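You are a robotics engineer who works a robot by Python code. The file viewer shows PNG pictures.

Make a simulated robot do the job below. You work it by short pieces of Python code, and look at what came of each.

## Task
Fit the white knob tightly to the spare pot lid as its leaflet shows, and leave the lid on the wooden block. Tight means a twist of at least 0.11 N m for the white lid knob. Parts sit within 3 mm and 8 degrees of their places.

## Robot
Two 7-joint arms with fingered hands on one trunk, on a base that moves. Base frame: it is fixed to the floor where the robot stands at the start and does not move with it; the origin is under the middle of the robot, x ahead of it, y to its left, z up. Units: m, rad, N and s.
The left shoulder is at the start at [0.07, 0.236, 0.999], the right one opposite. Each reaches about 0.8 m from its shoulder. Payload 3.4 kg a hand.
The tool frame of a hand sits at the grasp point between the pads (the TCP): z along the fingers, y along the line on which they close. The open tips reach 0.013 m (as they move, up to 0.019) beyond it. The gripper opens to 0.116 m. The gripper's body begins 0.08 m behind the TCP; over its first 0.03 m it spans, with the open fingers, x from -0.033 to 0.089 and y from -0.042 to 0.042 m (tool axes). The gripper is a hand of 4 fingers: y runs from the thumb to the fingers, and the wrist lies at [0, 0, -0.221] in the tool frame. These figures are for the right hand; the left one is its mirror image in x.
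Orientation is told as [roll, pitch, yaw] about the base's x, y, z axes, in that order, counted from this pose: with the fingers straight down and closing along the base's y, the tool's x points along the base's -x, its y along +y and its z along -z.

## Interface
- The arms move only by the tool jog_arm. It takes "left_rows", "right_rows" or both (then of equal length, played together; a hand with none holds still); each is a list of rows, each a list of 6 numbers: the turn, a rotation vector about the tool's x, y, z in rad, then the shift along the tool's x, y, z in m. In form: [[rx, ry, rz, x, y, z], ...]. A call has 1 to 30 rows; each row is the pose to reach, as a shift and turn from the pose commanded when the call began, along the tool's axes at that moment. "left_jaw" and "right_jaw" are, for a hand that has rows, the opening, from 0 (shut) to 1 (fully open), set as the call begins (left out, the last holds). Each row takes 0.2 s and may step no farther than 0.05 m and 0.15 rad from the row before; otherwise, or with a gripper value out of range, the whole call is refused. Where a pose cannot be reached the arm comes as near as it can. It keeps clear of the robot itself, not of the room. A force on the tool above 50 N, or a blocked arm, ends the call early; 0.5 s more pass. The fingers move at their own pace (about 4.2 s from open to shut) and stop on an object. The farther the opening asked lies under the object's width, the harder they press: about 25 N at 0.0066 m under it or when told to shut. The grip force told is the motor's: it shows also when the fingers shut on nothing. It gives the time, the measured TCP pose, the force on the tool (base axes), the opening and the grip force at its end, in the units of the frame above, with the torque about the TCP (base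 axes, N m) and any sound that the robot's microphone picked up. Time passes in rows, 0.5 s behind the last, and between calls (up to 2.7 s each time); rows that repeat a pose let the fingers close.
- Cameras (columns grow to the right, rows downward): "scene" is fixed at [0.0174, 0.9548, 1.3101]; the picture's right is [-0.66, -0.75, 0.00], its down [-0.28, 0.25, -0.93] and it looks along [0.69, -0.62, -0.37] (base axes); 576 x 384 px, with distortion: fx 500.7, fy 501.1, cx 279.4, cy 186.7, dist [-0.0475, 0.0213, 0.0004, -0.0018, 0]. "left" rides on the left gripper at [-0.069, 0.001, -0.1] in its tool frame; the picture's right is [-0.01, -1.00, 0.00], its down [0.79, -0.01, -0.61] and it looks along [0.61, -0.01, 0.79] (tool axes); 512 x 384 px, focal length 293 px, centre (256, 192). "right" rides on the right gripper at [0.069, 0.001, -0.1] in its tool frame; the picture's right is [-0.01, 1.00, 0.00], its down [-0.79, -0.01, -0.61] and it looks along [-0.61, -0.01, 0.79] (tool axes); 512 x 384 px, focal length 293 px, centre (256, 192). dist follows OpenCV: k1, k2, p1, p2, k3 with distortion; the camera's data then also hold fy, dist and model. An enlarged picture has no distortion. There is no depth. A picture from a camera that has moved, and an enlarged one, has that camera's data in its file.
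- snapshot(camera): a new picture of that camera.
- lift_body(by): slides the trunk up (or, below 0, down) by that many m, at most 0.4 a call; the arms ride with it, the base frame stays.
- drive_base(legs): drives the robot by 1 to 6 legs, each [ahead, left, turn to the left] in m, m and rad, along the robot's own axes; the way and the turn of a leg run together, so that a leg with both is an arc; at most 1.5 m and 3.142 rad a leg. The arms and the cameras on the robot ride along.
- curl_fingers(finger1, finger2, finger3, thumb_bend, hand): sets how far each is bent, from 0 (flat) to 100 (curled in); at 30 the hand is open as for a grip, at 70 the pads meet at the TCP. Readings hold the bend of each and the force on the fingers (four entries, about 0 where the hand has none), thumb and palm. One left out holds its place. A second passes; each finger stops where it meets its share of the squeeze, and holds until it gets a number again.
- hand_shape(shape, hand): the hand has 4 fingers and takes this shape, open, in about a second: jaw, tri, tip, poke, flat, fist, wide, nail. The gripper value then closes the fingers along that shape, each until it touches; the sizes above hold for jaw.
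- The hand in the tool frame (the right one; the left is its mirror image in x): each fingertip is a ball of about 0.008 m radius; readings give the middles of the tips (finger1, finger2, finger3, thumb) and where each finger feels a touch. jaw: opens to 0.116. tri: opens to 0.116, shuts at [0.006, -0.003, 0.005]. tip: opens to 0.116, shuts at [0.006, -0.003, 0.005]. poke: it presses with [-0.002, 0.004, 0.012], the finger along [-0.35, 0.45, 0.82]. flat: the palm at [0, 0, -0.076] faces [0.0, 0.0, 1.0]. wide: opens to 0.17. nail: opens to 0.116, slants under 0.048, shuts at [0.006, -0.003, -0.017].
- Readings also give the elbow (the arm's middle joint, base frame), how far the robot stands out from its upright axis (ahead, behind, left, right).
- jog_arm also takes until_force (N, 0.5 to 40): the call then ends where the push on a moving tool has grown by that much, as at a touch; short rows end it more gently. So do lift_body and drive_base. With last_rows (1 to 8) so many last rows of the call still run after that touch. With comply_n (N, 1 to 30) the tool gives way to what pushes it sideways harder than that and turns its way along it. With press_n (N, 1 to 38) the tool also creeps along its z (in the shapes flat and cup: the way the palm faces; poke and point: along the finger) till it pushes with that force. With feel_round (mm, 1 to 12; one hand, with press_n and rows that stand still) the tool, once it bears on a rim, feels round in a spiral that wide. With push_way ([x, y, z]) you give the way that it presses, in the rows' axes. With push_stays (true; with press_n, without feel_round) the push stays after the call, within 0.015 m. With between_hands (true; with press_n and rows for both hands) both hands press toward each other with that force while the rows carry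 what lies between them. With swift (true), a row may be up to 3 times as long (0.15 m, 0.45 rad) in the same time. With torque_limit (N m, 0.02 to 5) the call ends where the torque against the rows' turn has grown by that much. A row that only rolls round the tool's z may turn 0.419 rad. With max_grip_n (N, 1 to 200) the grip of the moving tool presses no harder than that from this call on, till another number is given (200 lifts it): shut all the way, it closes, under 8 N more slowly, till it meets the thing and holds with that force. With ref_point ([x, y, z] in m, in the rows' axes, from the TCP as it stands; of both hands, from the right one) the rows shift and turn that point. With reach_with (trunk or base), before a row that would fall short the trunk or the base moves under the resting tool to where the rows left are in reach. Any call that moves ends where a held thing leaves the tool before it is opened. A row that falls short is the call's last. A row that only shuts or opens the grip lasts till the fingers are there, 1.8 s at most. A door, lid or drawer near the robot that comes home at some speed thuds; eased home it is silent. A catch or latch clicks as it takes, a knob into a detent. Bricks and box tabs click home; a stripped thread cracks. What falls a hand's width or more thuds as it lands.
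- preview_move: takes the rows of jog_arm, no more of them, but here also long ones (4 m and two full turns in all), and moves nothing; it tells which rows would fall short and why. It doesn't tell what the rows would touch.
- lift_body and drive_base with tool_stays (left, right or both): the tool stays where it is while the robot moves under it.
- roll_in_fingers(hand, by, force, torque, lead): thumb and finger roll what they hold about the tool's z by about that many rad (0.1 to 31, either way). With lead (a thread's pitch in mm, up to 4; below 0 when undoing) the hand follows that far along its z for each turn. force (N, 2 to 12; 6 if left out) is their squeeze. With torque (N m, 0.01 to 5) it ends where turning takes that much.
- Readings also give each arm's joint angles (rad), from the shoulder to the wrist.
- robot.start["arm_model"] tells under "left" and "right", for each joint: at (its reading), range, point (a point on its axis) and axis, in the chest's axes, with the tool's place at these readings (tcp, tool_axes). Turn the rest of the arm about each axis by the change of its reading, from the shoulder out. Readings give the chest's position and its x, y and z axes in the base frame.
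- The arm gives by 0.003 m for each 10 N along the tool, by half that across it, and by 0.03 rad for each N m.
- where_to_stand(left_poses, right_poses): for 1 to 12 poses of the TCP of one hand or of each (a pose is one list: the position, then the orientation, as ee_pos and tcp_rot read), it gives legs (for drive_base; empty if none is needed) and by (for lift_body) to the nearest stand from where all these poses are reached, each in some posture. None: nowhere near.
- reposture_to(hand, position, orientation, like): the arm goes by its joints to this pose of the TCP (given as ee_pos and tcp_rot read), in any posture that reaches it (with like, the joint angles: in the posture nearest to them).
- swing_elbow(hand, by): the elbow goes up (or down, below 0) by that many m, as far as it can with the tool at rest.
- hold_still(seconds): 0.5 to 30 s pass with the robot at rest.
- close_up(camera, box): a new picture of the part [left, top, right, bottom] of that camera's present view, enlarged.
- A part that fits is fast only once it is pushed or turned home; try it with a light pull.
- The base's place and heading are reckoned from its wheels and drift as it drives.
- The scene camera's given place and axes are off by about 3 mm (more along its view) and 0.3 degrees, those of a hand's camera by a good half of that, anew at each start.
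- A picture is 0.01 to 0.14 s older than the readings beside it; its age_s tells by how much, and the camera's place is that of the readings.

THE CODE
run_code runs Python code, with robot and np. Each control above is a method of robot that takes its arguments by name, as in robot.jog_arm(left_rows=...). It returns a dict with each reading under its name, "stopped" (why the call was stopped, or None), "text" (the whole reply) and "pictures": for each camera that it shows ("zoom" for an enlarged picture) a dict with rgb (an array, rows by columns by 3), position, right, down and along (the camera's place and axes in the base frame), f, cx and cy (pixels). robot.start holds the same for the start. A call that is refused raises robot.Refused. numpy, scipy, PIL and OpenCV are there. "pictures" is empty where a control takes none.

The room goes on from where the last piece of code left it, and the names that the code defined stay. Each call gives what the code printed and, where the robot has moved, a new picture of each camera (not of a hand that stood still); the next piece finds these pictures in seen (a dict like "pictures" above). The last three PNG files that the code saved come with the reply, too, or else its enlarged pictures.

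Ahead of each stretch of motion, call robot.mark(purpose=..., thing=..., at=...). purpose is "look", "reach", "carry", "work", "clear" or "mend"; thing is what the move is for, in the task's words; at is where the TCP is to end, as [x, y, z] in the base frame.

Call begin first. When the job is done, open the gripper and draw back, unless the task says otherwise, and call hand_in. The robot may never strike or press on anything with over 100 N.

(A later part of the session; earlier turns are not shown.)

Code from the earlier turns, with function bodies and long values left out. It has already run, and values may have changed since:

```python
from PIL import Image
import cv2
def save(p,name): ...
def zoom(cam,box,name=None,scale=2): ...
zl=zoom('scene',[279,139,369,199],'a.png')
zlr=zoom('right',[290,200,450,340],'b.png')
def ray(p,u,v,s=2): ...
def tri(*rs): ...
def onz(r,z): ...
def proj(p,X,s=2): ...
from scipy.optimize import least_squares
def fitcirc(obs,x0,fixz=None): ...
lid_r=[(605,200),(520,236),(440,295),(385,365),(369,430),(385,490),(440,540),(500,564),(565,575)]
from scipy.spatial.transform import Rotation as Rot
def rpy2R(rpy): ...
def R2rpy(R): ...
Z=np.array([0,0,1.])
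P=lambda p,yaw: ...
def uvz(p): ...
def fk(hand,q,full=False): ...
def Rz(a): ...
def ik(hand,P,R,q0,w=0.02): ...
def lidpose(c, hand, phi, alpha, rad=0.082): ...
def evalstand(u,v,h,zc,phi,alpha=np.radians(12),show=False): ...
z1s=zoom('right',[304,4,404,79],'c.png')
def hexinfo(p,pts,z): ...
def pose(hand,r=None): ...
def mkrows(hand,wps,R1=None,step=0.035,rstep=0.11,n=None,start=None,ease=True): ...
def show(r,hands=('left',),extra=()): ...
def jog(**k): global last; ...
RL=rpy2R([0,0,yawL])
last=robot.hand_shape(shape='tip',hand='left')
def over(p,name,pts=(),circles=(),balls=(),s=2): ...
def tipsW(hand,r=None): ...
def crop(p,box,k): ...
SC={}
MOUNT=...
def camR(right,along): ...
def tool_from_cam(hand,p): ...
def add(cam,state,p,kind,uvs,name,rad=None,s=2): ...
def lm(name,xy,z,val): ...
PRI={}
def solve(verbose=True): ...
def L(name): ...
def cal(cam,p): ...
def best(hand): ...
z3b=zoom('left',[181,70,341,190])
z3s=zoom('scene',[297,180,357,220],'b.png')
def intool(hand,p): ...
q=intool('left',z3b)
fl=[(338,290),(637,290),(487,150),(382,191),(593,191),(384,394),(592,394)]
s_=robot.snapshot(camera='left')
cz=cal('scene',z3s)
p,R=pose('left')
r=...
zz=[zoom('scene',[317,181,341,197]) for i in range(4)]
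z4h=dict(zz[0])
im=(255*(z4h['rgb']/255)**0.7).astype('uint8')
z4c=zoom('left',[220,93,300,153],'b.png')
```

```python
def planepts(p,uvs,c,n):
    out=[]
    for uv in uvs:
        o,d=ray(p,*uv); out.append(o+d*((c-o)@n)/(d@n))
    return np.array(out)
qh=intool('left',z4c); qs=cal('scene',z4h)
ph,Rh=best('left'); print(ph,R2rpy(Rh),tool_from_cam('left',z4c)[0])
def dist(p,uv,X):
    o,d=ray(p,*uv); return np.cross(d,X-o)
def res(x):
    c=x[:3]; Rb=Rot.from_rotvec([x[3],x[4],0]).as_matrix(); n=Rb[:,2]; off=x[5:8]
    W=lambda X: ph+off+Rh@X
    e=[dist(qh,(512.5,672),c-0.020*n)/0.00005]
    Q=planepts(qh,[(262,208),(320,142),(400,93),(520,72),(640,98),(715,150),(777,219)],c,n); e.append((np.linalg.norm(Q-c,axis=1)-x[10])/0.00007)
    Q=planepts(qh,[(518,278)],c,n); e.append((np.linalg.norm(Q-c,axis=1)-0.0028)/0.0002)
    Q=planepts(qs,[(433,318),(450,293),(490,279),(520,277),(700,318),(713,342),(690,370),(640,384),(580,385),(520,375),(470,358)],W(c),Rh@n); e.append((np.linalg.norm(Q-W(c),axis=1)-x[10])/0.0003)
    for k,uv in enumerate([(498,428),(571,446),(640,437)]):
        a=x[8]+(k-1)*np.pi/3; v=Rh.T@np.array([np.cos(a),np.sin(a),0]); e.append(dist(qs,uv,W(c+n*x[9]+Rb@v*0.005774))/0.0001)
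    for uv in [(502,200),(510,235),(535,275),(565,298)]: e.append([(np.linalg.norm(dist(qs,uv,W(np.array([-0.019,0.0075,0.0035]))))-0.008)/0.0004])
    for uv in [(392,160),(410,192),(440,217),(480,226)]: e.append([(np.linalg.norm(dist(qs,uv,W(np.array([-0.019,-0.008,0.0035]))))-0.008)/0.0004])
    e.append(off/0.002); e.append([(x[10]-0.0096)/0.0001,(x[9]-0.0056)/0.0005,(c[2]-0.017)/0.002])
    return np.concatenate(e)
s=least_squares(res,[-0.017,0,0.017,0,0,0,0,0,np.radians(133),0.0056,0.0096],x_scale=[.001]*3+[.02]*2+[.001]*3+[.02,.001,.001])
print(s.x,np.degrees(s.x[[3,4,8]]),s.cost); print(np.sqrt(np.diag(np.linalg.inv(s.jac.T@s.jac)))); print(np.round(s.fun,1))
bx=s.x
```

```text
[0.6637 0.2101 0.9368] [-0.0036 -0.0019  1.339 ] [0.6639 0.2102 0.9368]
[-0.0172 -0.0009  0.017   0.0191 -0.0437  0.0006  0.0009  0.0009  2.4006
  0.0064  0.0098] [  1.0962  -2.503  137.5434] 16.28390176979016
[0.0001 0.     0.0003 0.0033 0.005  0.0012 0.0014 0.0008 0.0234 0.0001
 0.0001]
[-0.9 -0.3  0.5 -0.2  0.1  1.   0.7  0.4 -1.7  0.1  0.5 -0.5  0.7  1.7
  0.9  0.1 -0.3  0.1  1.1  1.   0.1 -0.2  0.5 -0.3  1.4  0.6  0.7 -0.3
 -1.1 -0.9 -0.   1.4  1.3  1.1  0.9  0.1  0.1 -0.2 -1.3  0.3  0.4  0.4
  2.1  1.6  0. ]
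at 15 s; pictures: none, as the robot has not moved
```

```python
Rb=Rot.from_rotvec([bx[3]*0.8,bx[4]*0.8,0]).as_matrix()
hexb=bx[:3]+Rb[:,2]*0.0062
RLs=rpy2R([0,0,1.339+np.radians(3.6)])@Rb.T
sock=L('sock')
tgt=sock+Z*0.010-RLs@hexb
PHI=np.radians(-25); AL=np.radians(12)
pr,RR=lidpose(sock+Z*0.008,'right',PHI,AL,rad=0.135)
print(tgt,pr,R2rpy(RR))
rowsL=mkrows('left',[[0.675,0.15,0.972],[0.75,-0.17,0.985],tgt+Z*0.012,tgt],RLs,n=18,start=(ph,Rh))
rowsR=mkrows('right',[pr+[0.008,0.004,0.08],pr],RR,n=13); rowsR+= [rowsR[-1]]*5
pv=robot.preview_move(left_rows=rowsL,right_rows=rowsR); print(pv['text'])
if 'every row is in reach' in pv['text']:
    robot.mark(purpose='carry',thing='bolt',at=[float(x) for x in tgt-Z*0.01])
    r=jog(left_rows=rowsL,right_rows=rowsR)
```

```text
[ 0.7675 -0.2364  0.9556] [ 0.7358 -0.3697  0.9258] [ 0.     -0.2094  1.3404]
every row is in reach
left fingertips at the last pose, as now bent (base frame): [[0.766, -0.215, 0.948], [0.761, -0.253, 0.951], [0.771, -0.254, 0.95], [0.78, -0.217, 0.949]]
right fingertips at the last pose, as now bent (base frame): [[0.665, -0.373, 0.917], [0.674, -0.337, 0.925], [0.802, -0.367, 0.925], [0.794, -0.403, 0.917]]
t 19.4 stopped None
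left pos [0.7693, -0.2334, 0.9526] rot [0.012, 0.029, 1.404] F [0.8, 0.6, -0.3] M [-0.04, 0.0, 0.02] gap 0.0027 grip 14.3
   tips [[-0.0196, 0.007, 0.0044], [0.0187, 0.005, 0.0023], [0.0189, -0.0044, 0.0036], [-0.0196, -0.0082, 0.0024]] ff [11.8, 0.1, 0.0, 0.0, 12.0, 0.1] q [1.785, -0.12, -1.829, 1.07, -1.222, 1.412, 0.963]
right pos [0.733, -0.3701, 0.9238] rot [0.004, -0.209, 1.346] F [0.5, -0.6, -0.4] M [-0.02, 0.0, 0.01] gap 0.116 grip 0.2
   tips [[0.0195, 0.0655, 0.0048], [-0.0186, 0.0657, 0.0044], [-0.0187, -0.066, 0.0047], [0.0191, -0.0665, 0.005]] ff [0.0, 0.1, 0.1, 0.0, 0.1, 0.0] q [1.838, 1.143, -1.929, 1.977, -1.403, 1.244, 1.016]
  > left_touch: [[-0.0172, 0.0022, 0.0047], -, -, [-0.0171, -0.0026, 0.0037]]
  > left joints allow a turn about the tool's z of: [3.84, -2.094]
  > right joints allow a turn about the tool's z of: [1.92, -4.014]
at 19 s; pictures: scene, right, left
```

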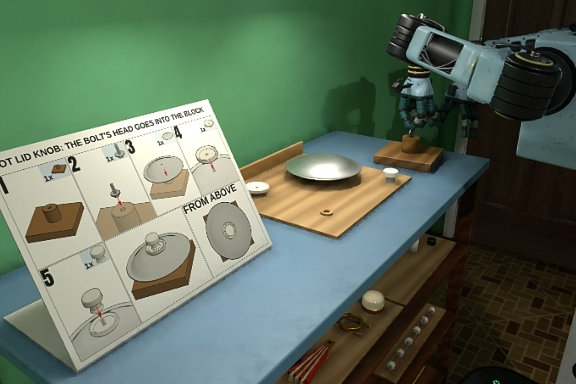

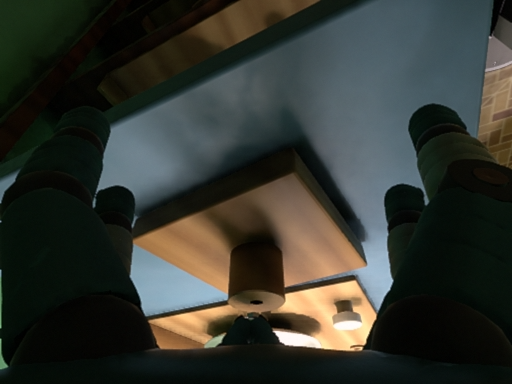

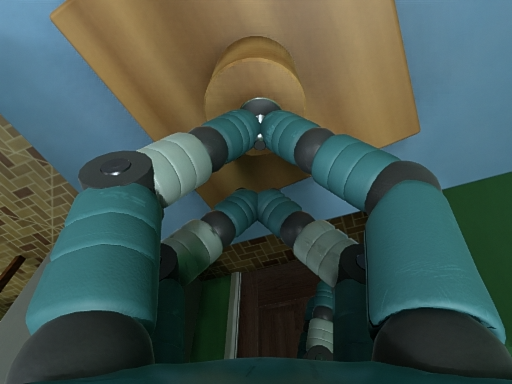

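```python
st5=last
def zavg(cam,box,name=None,n=3,gam=0.75,flip=False):
    zz=[zoom(cam,box) for i in range(n)]
    z=dict(zz[0]); z['rgb']=np.mean([q['rgb'] for q in zz],0)
    if name: sv(z,name,gam)
    return z
def sv(z,name,gam=0.75):
    im=(255*(np.asarray(z['rgb'],float)/255)**gam).astype('uint8'); Image.fromarray(cv2.resize(im,None,fx=2,fy=2,interpolation=cv2.INTER_CUBIC)).save(name)
z5s=zavg('scene',[396,123,426,143],'a.png')
z5r=zavg('right',[219,278,291,332],'b.png',gam=0.6)
z5l=zavg('left',[178,45,338,165],'c.png',gam=1)
```

```text
at 19 s; pictures: a.png, b.png, c.png
```

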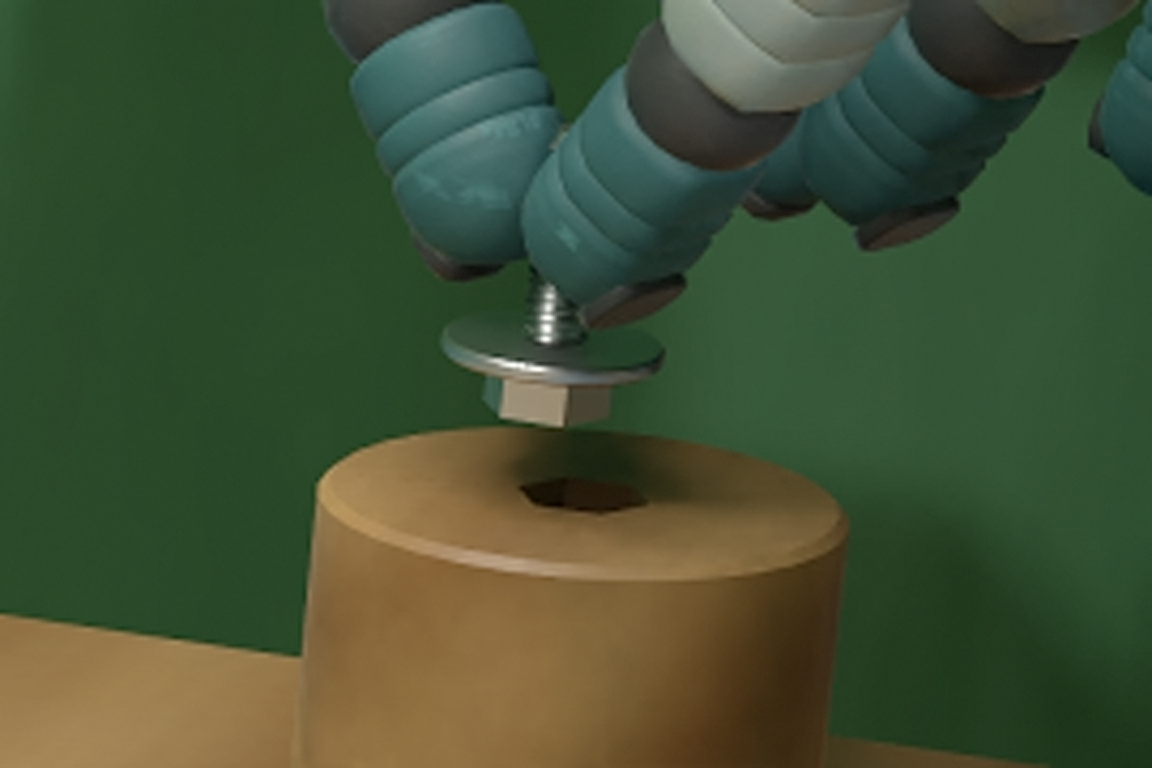

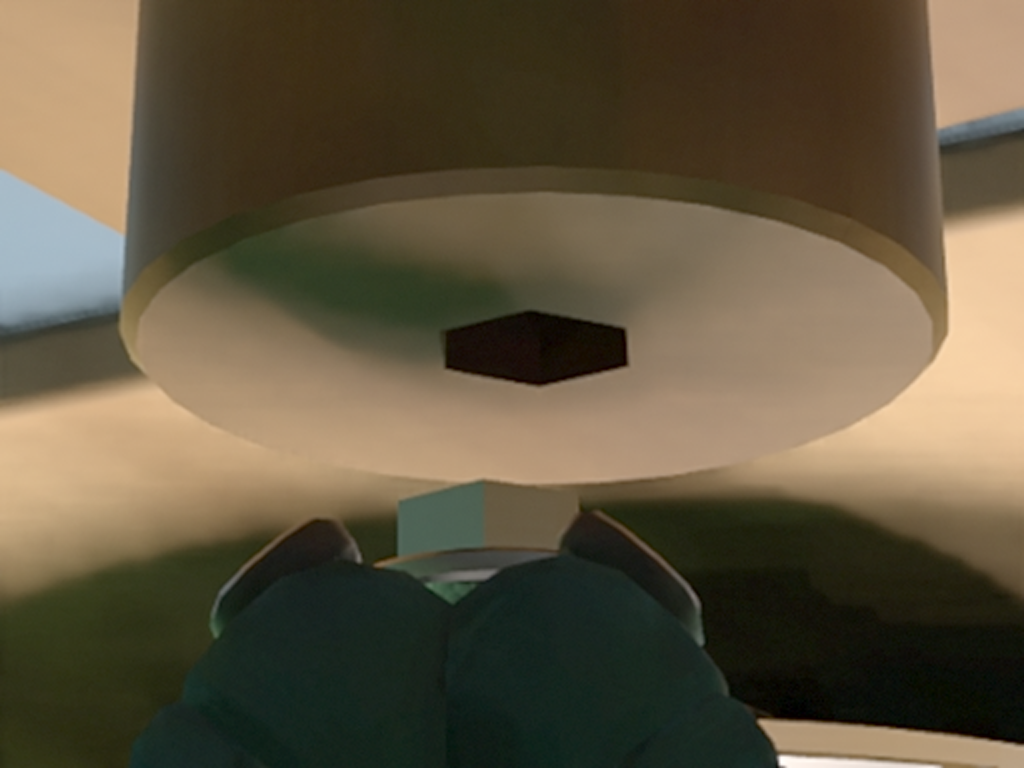

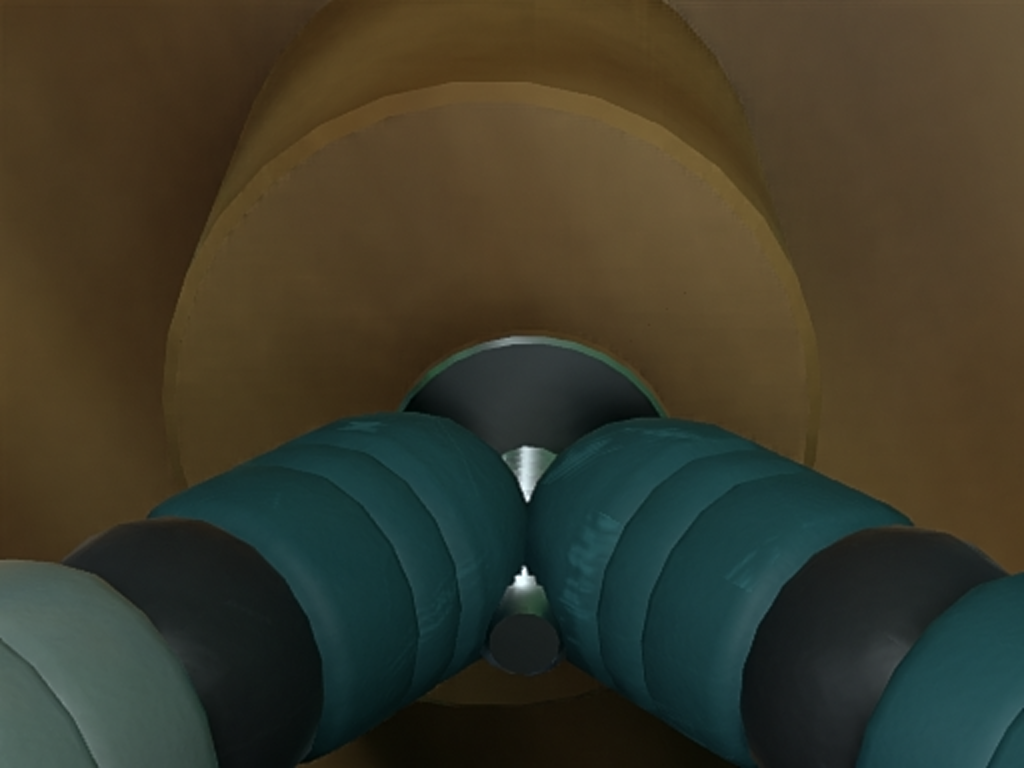

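```python
def anchor(cam,p,uv,X):
    q=cal(cam,p); o,d=ray(q,*uv); q['position']=q['position']+(np.eye(3)-np.outer(d,d))@(X-o); return q
qs=anchor('scene',z5s,(583.5,495),sock); qr=anchor('right',z5r,(535.5,348),sock)
hexinfo(qr,[(531,309),(626,328),(628,365),(540,386),(445,367),(443,331)],sock[2])
def res(x):
    e=[]
    vt=lambda k: x[:3]+0.005774*np.array([np.cos(x[3]+k*np.pi/3),np.sin(x[3]+k*np.pi/3),0])
    for k,uv in [(0,(484,400)),(1,(500,417)),(2,(564,426)),(3,(609,417))]: e.append(dist(qs,uv,vt(k)))
    for k,uv in [(5,(398,502)),(4,(484,480)),(3,(578,496))]: e.append(dist(qr,uv,vt(k)))
    return np.concatenate(e)*1000
s=least_squares(res,[*sock+Z*0.008,np.radians(18)],x_scale=[.001]*3+[.02]); print((s.x[:3]-sock)*1000,np.degrees(s.x[3]),np.round(s.fun,2))
offA=s.x[:3]-sock
print('post top r',fitcirc([(cal('right',z1s),[(252,470),(300,295),(440,148),(600,102),(740,155),(823,340),(760,550),(480,716),(330,660)])],[*sock,0.024],sock[2]))
ql=cal('left',z5l); pl,Rl=tool_from_cam('left',z5l); hb=pl+Rl@hexb
for dz in (0.006,0.008,0.010):
    x,e=fitcirc([(ql,[(176,400),(190,315),(235,222),(320,148),(420,110),(500,102),(600,121),(700,176),(770,255),(803,340),(807,410)])],[*sock,0.024],hb[2]-dz); print(dz,(hb-x[:3])*1000,x[3],np.abs(e).max())
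```

```text
[ 0.7709 -0.2202  0.9218] [6.09 6.03 6.09 6.16 6.06 5.99] [19.1 17.3 19.3 19.2 15.9 19.2]
[3.1943 2.7788 8.1859] 21.09047361944651 [ 0.02 -0.03  0.13 -0.01  0.02 -0.08 -0.08 -0.06  0.02 -0.1  -0.1   0.09
 -0.11  0.09  0.17 -0.02  0.02  0.04 -0.11  0.   -0.06]
post top r (array([ 0.7708, -0.2203,  0.9218,  0.0228]), array([ 0.03,  0.  ,  0.02,  0.03, -0.08,  0.01,  0.05, -0.02, -0.04,
        0.  ]))
0.006 [2.708 1.342 6.   ] 0.022734935977552384 0.14
0.008 [2.8743 2.2121 8.    ] 0.023089045049092368 0.14
0.01 [ 3.0406  3.0822 10.    ] 0.023443154120282084 0.14
at 19 s; pictures: none, as the robot has not moved
```

```python
def rel(hand,ds,rots=None):
    R=pose(hand)[1]
    if rots is None: rots=[[0,0,0]]*len(ds)
    return [[*map(float,R.T@np.array(w,float)),*map(float,R.T@np.array(d,float))] for d,w in zip(ds,rots)]
d=np.array([-0.003,-0.0024,-0.005])
r=jog(left_rows=rel('left',[d*[.6,.6,.4],d],[[0,0,-0.02],[0,0,-0.035]]),ref_point=[float(x) for x in hexb])
z6s=zavg('scene',[396,123,426,143],'a.png')
z6r=zavg('right',[219,278,291,332],'b.png',gam=0.6)
z6l=zavg('left',[178,45,338,165],'c.png',gam=1)
```

```text
t 20.2 stopped None
left pos [0.7674, -0.2373, 0.948] rot [0.017, 0.03, 1.371] F [0.2, -0.3, 0.0] M [0.0, 0.0, 0.02] gap 0.0027 grip 14.0
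   tips [[-0.0196, 0.007, 0.0044], [0.0187, 0.005, 0.0023], [0.0189, -0.0044, 0.0036], [-0.0196, -0.0082, 0.0024]] ff [11.9, 0.0, 0.1, 0.0, 11.9, 0.0] q [1.777, -0.129, -1.829, 1.07, -1.225, 1.408, 0.939]
  > left_touch: [[-0.0166, 0.0016, 0.0042], -, -, [-0.0172, -0.0035, 0.0031]]
  > left joints allow a turn about the tool's z of: [3.84, -2.094]
at 20 s; pictures: scene, left, a.png, b.png, c.png
```

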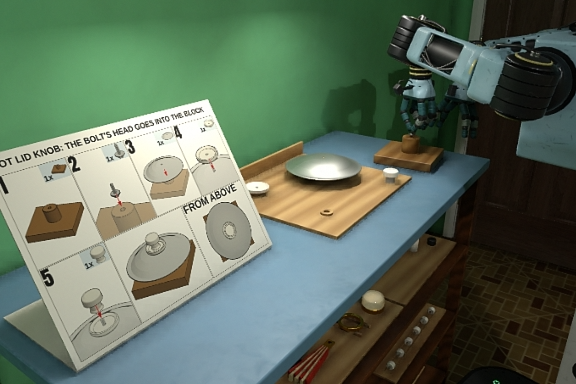

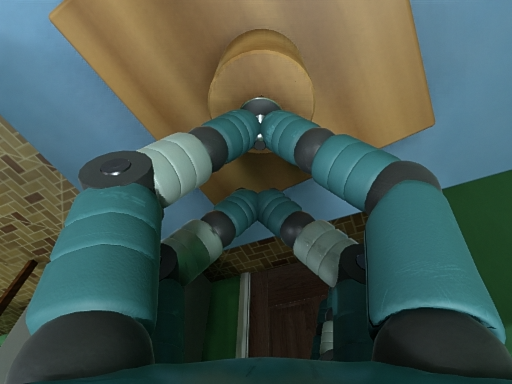

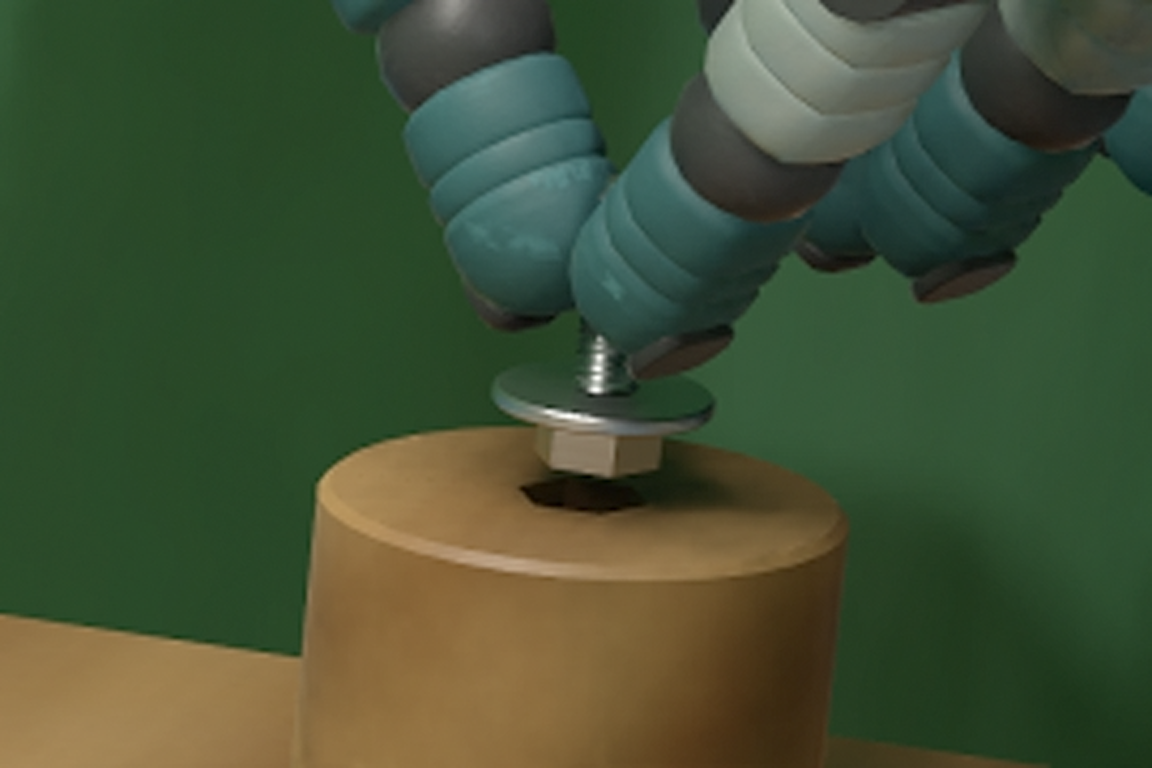

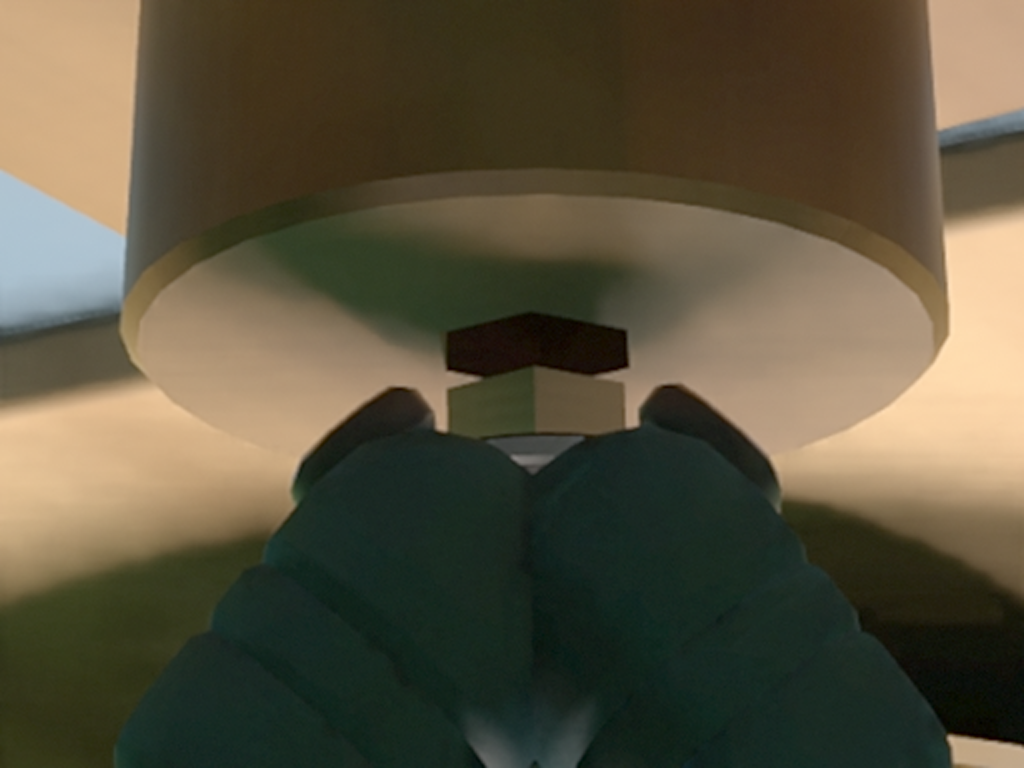

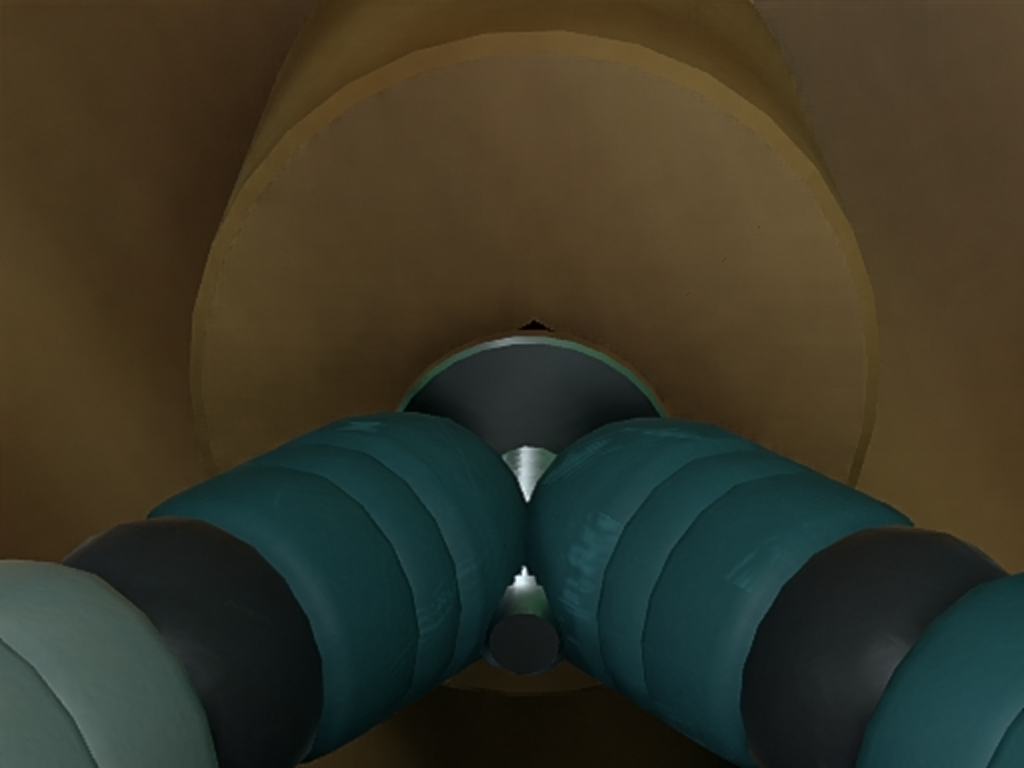

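```python
qs=anchor('scene',z6s,(583.5,495),sock); qr=anchor('right',z6r,(536.5,350),sock)
def res(x):
    e=[]
    vt=lambda k: x[:3]+0.005774*np.array([np.cos(x[3]+k*np.pi/3),np.sin(x[3]+k*np.pi/3),0])
    for k,uv in [(0,(535,452)),(1,(548,469)),(2,(611,477)),(3,(660,469))]: e.append(dist(qs,uv,vt(k)))
    for k,uv in [(5,(448,389)),(4,(535,365)),(3,(624,382))]: e.append(dist(qr,uv,vt(k)))
    return np.concatenate(e)*1000
s=least_squares(res,[*sock+Z*0.003,np.radians(18)],x_scale=[.001]*3+[.02]); print((s.x[:3]-sock)*1000,np.degrees(s.x[3]),np.round(s.fun,2))
offA=s.x[:3]-sock
ql=cal('left',z6l); pl,Rl=tool_from_cam('left',z6l); hb=pl+Rl@hexb
x,e=fitcirc([(ql,[(203,370),(215,275),(260,182),(350,100),(450,62),(540,52),(640,71),(740,122),(820,205),(860,300),(866,370)])],[*sock,0.024],hb[2]-offA[2]); print((hb-x[:3])*1000,x[3],np.abs(e).max())
c=-offA*[1,1,0]*0.8
if np.linalg.norm(c)<0.0025:
    r=jog(left_rows=rel('left',[c-Z*0.001,c-Z*0.002]+[c-Z*d for d in (0.003,0.004,0.005,0.006,0.007,0.008)]),until_force=2.5)
    z7s=zavg('scene',[396,123,426,143],'a.png')
    z7r=zavg('right',[219,278,291,332],'b.png',gam=0.6)
    z7l=zavg('left',[178,45,338,165],'c.png',gam=1)
```

```text
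[-0.323  -0.8864  3.2786] 18.73364677311492 [-0.04 -0.07  0.14 -0.07 -0.   -0.12 -0.01  0.01 -0.07 -0.03 -0.08  0.19
 -0.19  0.07  0.05  0.01  0.    0.01  0.    0.02  0.06]
[-0.6076 -1.404   3.2786] 0.023175999101189733 0.24
t 22.4 stopped None
left pos [0.7652, -0.2354, 0.9398] rot [0.017, 0.03, 1.371] F [-0.6, -0.3, 0.2] M [-0.04, 0.0, -0.01] gap 0.0027 grip 14.1
   tips [[-0.0196, 0.007, 0.0044], [0.0187, 0.005, 0.0023], [0.0189, -0.0044, 0.0036], [-0.0196, -0.0082, 0.0024]] ff [11.7, 0.1, 0.1, 0.0, 12.2, 0.0] q [1.763, -0.126, -1.838, 1.077, -1.232, 1.395, 0.941]
  > left_touch: [[-0.0169, 0.0015, 0.004], -, -, [-0.0171, -0.0033, 0.0036]]
  > left joints allow a turn about the tool's z of: [3.84, -2.094]
at 22 s; pictures: scene, left, a.png, b.png, c.png
```

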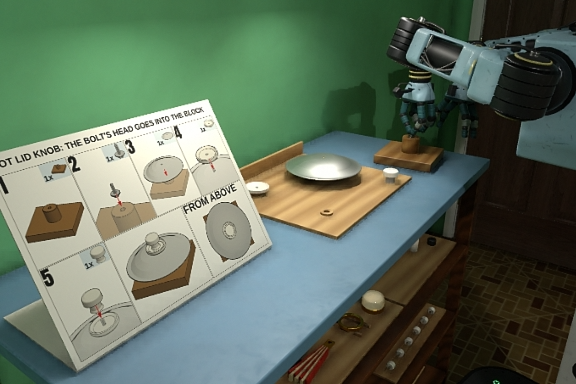

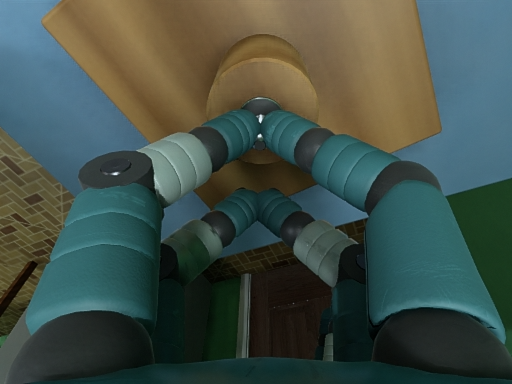

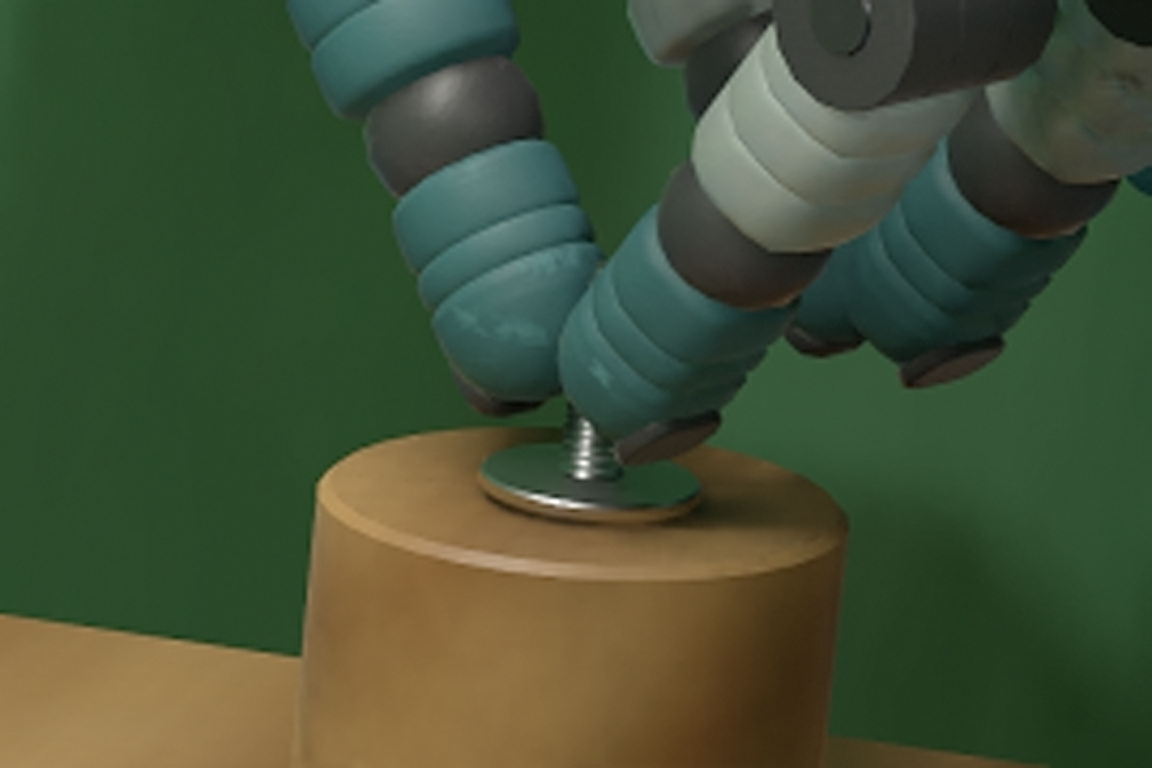

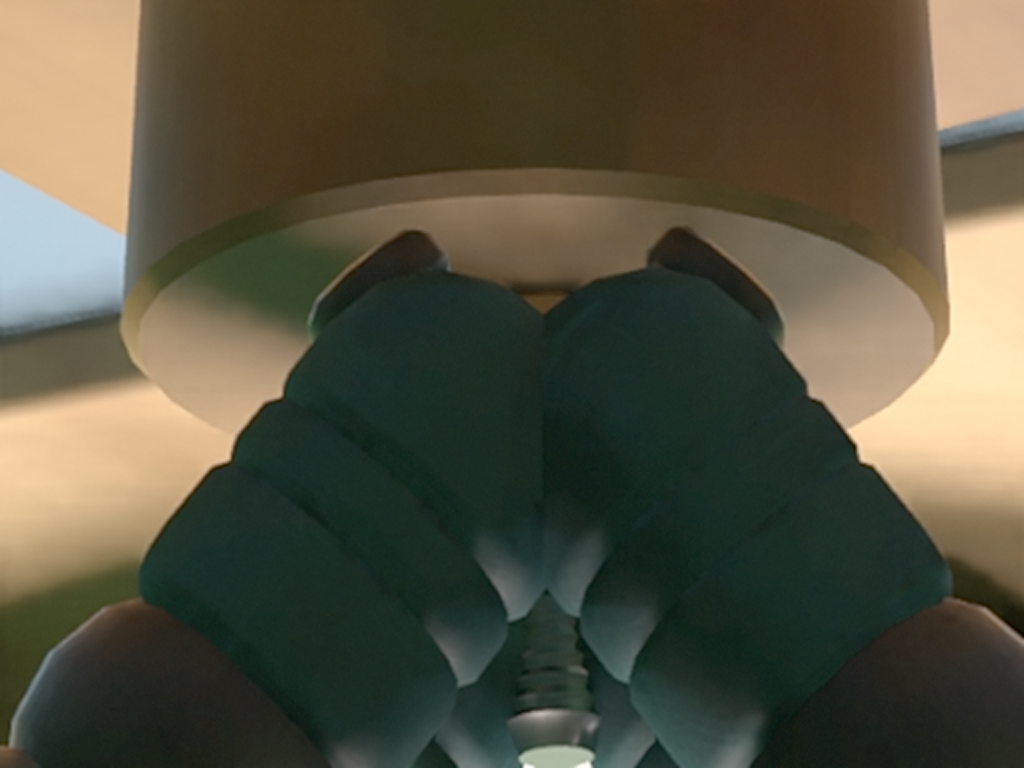

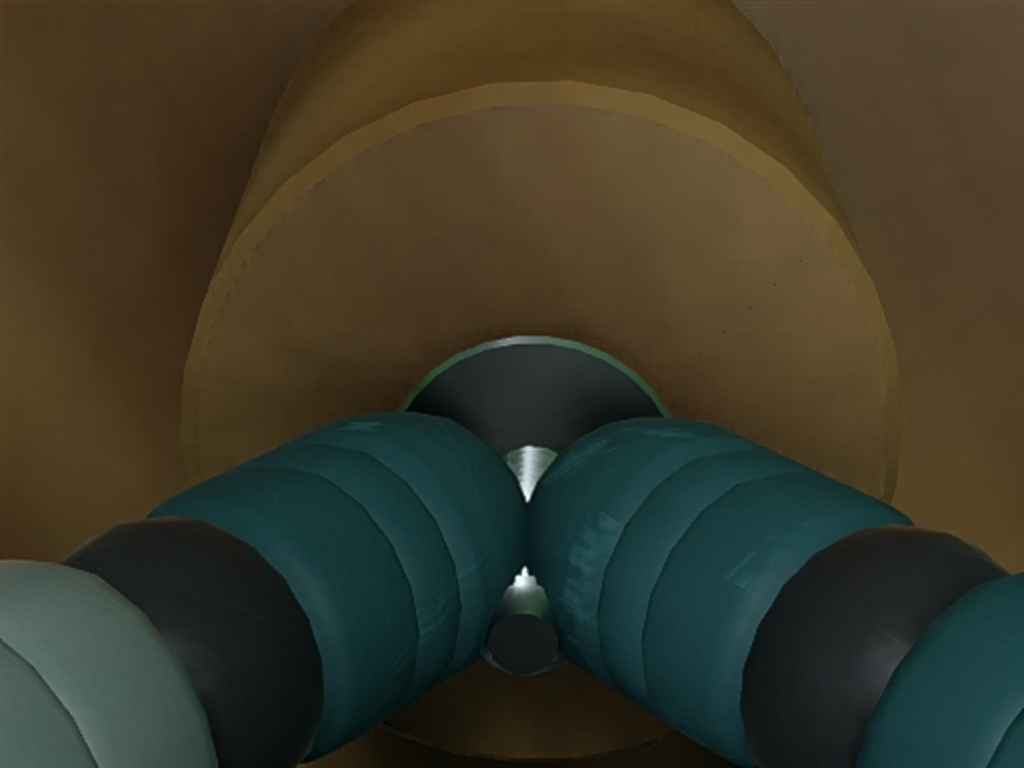

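```python
robot.mark(purpose='work',thing='bolt',at=[0.765,-0.235,0.938])
r=jog(left_rows=rel('left',[np.array([0.0003,0,-d]) for d in (0.001,0.002,0.003)]),until_force=2.5)
robot.mark(purpose='clear',thing='bolt',at=[0.77,-0.21,0.985])
r=jog(left_rows=[[0]*6]*4+rel('left',[[0,0,0.005],[0,0,0.018],[0.002,0.008,0.034],[0.008,0.03,0.046]]),left_jaw=0.6)
st8=last
z8s=zavg('scene',[396,123,426,143],'a.png')
z8r=zavg('right',[215,280,295,340],'b.png',gam=0.6)
sl=robot.snapshot(camera='left')['pictures']['left']; u,v=proj(cal('left',sl),sock+Z*0.01,1)[0]
z8l=zavg('left',[u-60,v-45,u+60,v+45],'c.png',gam=1)
```

```text
t 23.6 stopped stopped in row 3 (left hand): the force on the tool changed by as much as was asked; the commanded pose now lies on the row's line, as far along as the tool got
left pos [0.7657, -0.2357, 0.9393] rot [0.017, 0.029, 1.371] F [1.3, 1.0, 0.8] M [0.06, -0.02, -0.01] gap 0.0025 grip 14.2
   tips [[-0.0189, 0.0056, 0.0037], [0.0187, 0.005, 0.0023], [0.0189, -0.0044, 0.0036], [-0.0189, -0.0079, 0.0045]] ff [12.5, 0.0, 0.1, 0.0, 12.3, 0.0] q [1.761, -0.131, -1.838, 1.07, -1.234, 1.396, 0.937]
  > left_touch: [[-0.0162, 0.0004, 0.0043], -, -, [-0.0176, -0.0026, 0.004]]
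  > left joints allow a turn about the tool's z of: [3.84, -2.094]
  > stopped in row 3 (left hand): the force on the tool changed by as much as was asked; the commanded pose now lies on the row's line, as far along as the tool got
t 26.8 stopped None
left pos [0.7747, -0.2067, 0.9865] rot [0.017, 0.03, 1.371] F [0.0, -0.4, 0.6] M [0.01, 0.02, -0.05] gap 0.0691 grip 0.2
   tips [[-0.0193, 0.043, 0.0057], [0.0188, 0.0415, 0.0058], [0.0194, -0.0433, 0.0051], [-0.019, -0.0418, 0.0052]] ff [0.0, 0.0, 0.0, 0.1, 0.0, 0.0] q [1.841, -0.023, -1.791, 1.147, -1.201, 1.466, 0.915]
  > left joints allow a turn about the tool's z of: [3.84, -2.269]
at 27 s; pictures: scene, left, a.png, b.png, c.png
```

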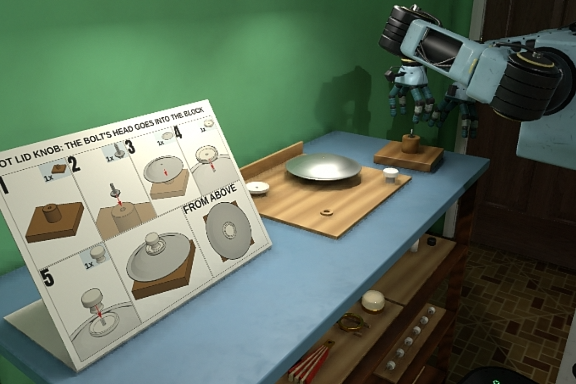

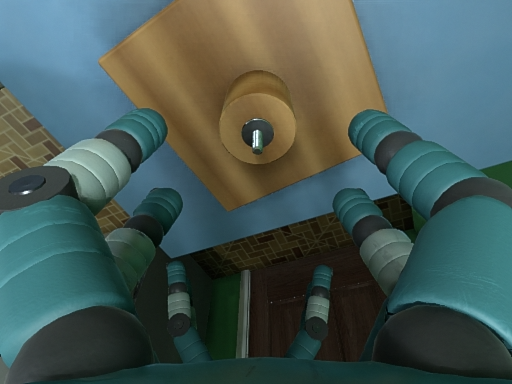

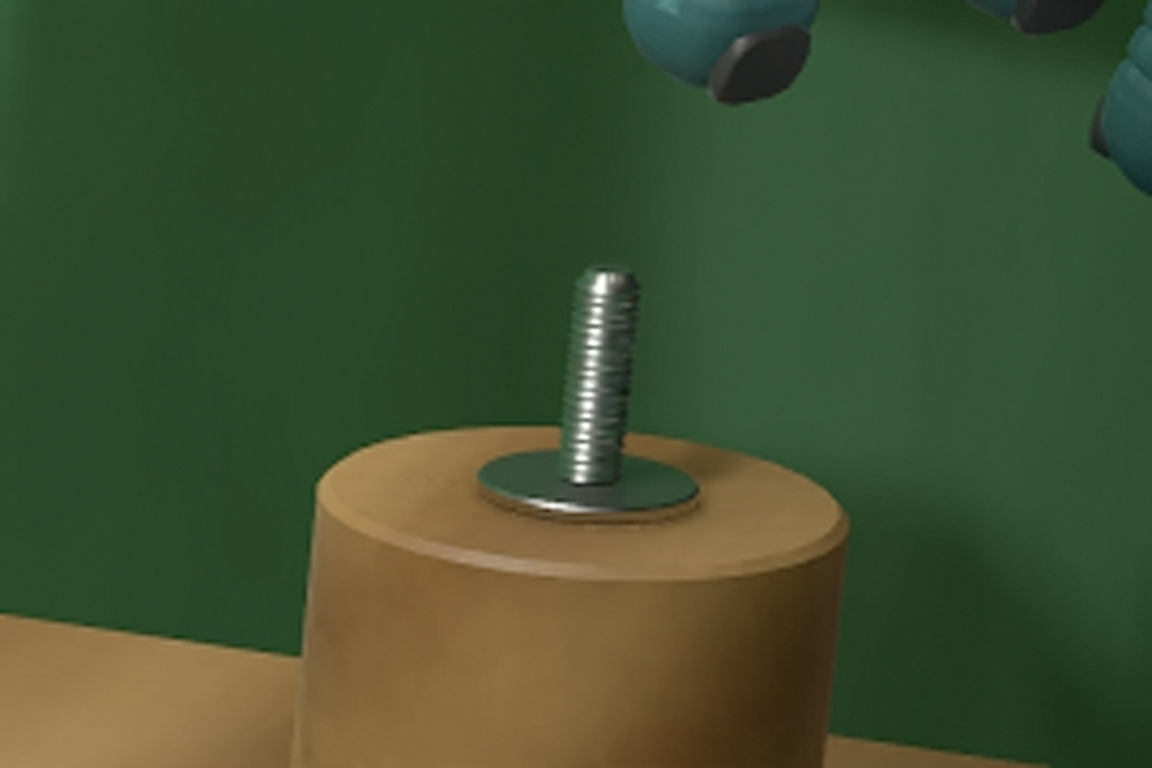

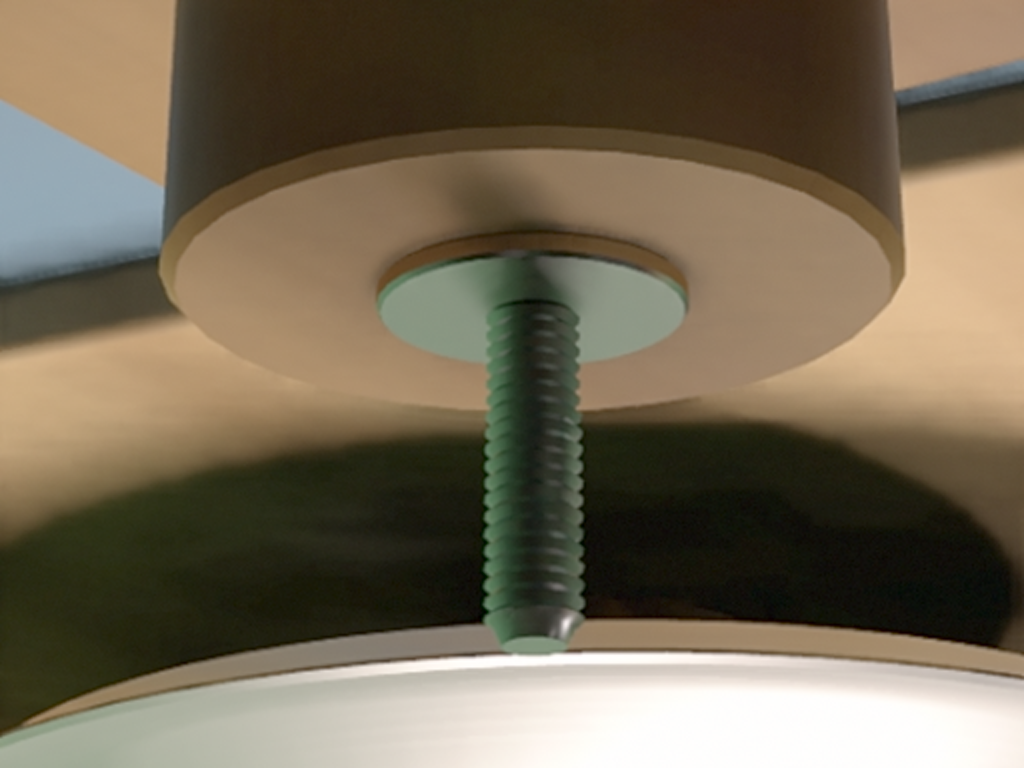

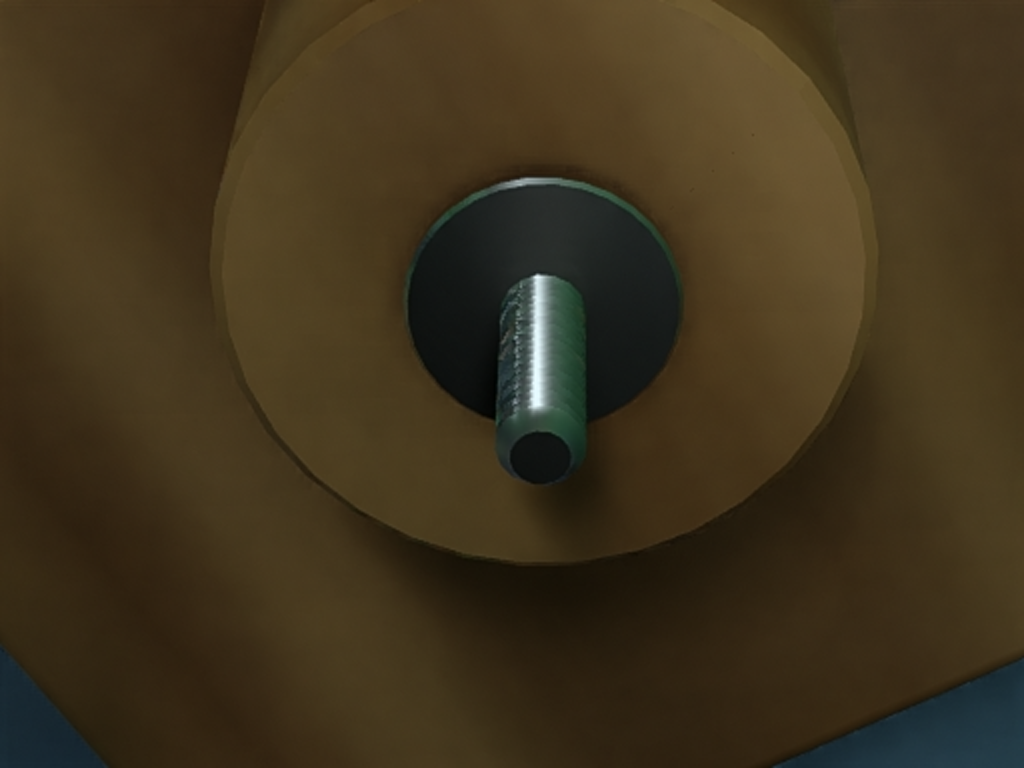

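```python
lm('tip2','b2','tip2_z',sock+Z*0.0216); lm('fl2','b2','fl2_z',sock+Z*0.0016); SC['rpost']=0.023
PRI['rfl']=(0.01,0.0001)
add('scene',8,z8s,'pt',(609,269),'tip2'); add('right',8,z8r,'pt',(535,646),'tip2'); add('left',8,z8l,'pt',(540.5,457.5),'tip2')
add('scene',8,z8s,'circ',[(478,476),(500,457),(560,451),(660,464),(698,490),(660,507),(590,509),(520,499)],'fl2','rfl')
add('right',8,z8r,'circ',[(378,310),(410,275),(470,256),(535,251),(610,259),(660,277),(688,310),(655,342),(600,360),(470,360),(410,342)],'fl2','rfl')
add('left',8,z8l,'circ',[(405,298),(445,213),(545,178),(643,214),(683,300),(640,390),(447,388)],'fl2','rfl')
add('left',8,z8l,'circ',[(222,270),(245,150),(320,42),(760,40),(835,140),(864,275),(820,425),(700,524),(540,562),(400,530),(270,425)],'sock','rpost')
add('right',8,z8r,'circ',[(174,285),(210,228),(330,172),(530,148),(740,174),(850,225),(891,283),(840,347),(700,396),(400,401),(240,355)],'sock','rpost')
add('right',8,z6r,'pt',(536.5,350),'sock'); add('scene',8,z6s,'pt',(583.5,495),'sock')
add('right',1,z1s,'circ',[(252,470),(300,295),(440,148),(600,102),(740,155),(823,340),(760,550),(480,716),(330,660)],'sock','rpost')
add('left',3,z3b,'circ',fl,'bfl','rfl'); add('left',3,z3b,'pt',(488,440),'btip')
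lm('lrim','lid','lrim_z',[0.832,0.074,0.888]); lm('lhole','lid','lhole_z',[0.832,0.074,0.912]); SC['rlid']=0.097
add('scene',0,zl,'circ',[(79,340),(1054,366),(1020,305),(940,262),(1030,418),(950,467),(800,504),(600,520),(400,505),(250,474),(130,420)],'lrim','rlid')
add('right',0,zlr,'circ',lid_r,'lrim','rlid'); add('scene',0,zl,'pt',(568,231),'lhole')
add('right',8,z8r,'circ',[(20,727),(150,692),(300,667),(450,654),(650,652),(850,661),(1010,678)],'lrim','rlid')
solve()
z8q=zavg('right',[195,290,335,360],'a.png')
z8k=zavg('right',[307,285,387,345],'b.png')
z8m=zavg('scene',[279,139,369,199]); over(cal('scene',z8m),'c.png',pts=[L('lhole')],circles=[(L('lrim'),SC['rlid'])])
```

```text
cost 44.9 n 333 drift [-0.0005  0.0005  0.0009]
scene [-0.0004  0.0024  0.002   0.0035 -0.0019  0.0004]
left [ 0.0004 -0.0005  0.0008 -0.0007 -0.      0.0001]
right [ 0.0001 -0.0027 -0.0007 -0.0008  0.0013  0.0015]
rball 0.0081±0.1; sock_x 0.7716±0.3; sock_y -0.2194±0.3; sock_z 0.9201±0.4; bolt_x 0.6701±0.3; bolt_y 0.2312±0.4; btip_z 0.8866±0.6; bfl_z 0.8664±0.6; rfl 0.0099±0.0; knob_x 0.6939±0.4; knob_y -0.0235±0.4; board_z 0.8591±0.5; khead_z 0.8770±0.5; rkb 0.0130±0.1; rkh 0.0188±0.1; c1_x 0.6728±1.3; c1_y -0.1703±1.2; blk_z 0.8760±0.9; c2_x 0.7221±1.4; c2_y -0.3186±1.5; c3_x 0.8204±1.5; c3_y -0.1200±1.2; c4_x 0.8712±1.7; c4_y -0.2689±1.4; b2_x 0.7716±0.3; b2_y -0.2200±0.4; tip2_z 0.9418±0.4; fl2_z 0.9215±0.4; rpost 0.0231±0.1; lid_x 0.8320±0.5; lid_y 0.0729±0.6; lrim_z 0.8869±0.6; lhole_z 0.9107±0.7; rlid 0.0964±0.3
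('left', 1) [-0.1 -0.3 -0.7  0.1  0.1 -0.2] ('left', 2) [ 0.9 -0.6  0.6  0.5  1.  -0.3] ('left', 3) [-0.5  0.4 -0.1 -0.5 -0.6  0.3] ('left', 8) [-0.4  0.7 -0.3 -0.8 -0.5 -0.2] ('right', 0) [-0.4  1.4  0.  -0.   0.  -0.4] ('right', 1) [ 0.6 -0.6 -0.1  0.3  0.2  0.3] ('right', 8) [ 0.9 -0.7 -0.6  0.5 -0.1  0.3]
at 27 s; pictures: a.png, b.png, c.png
```

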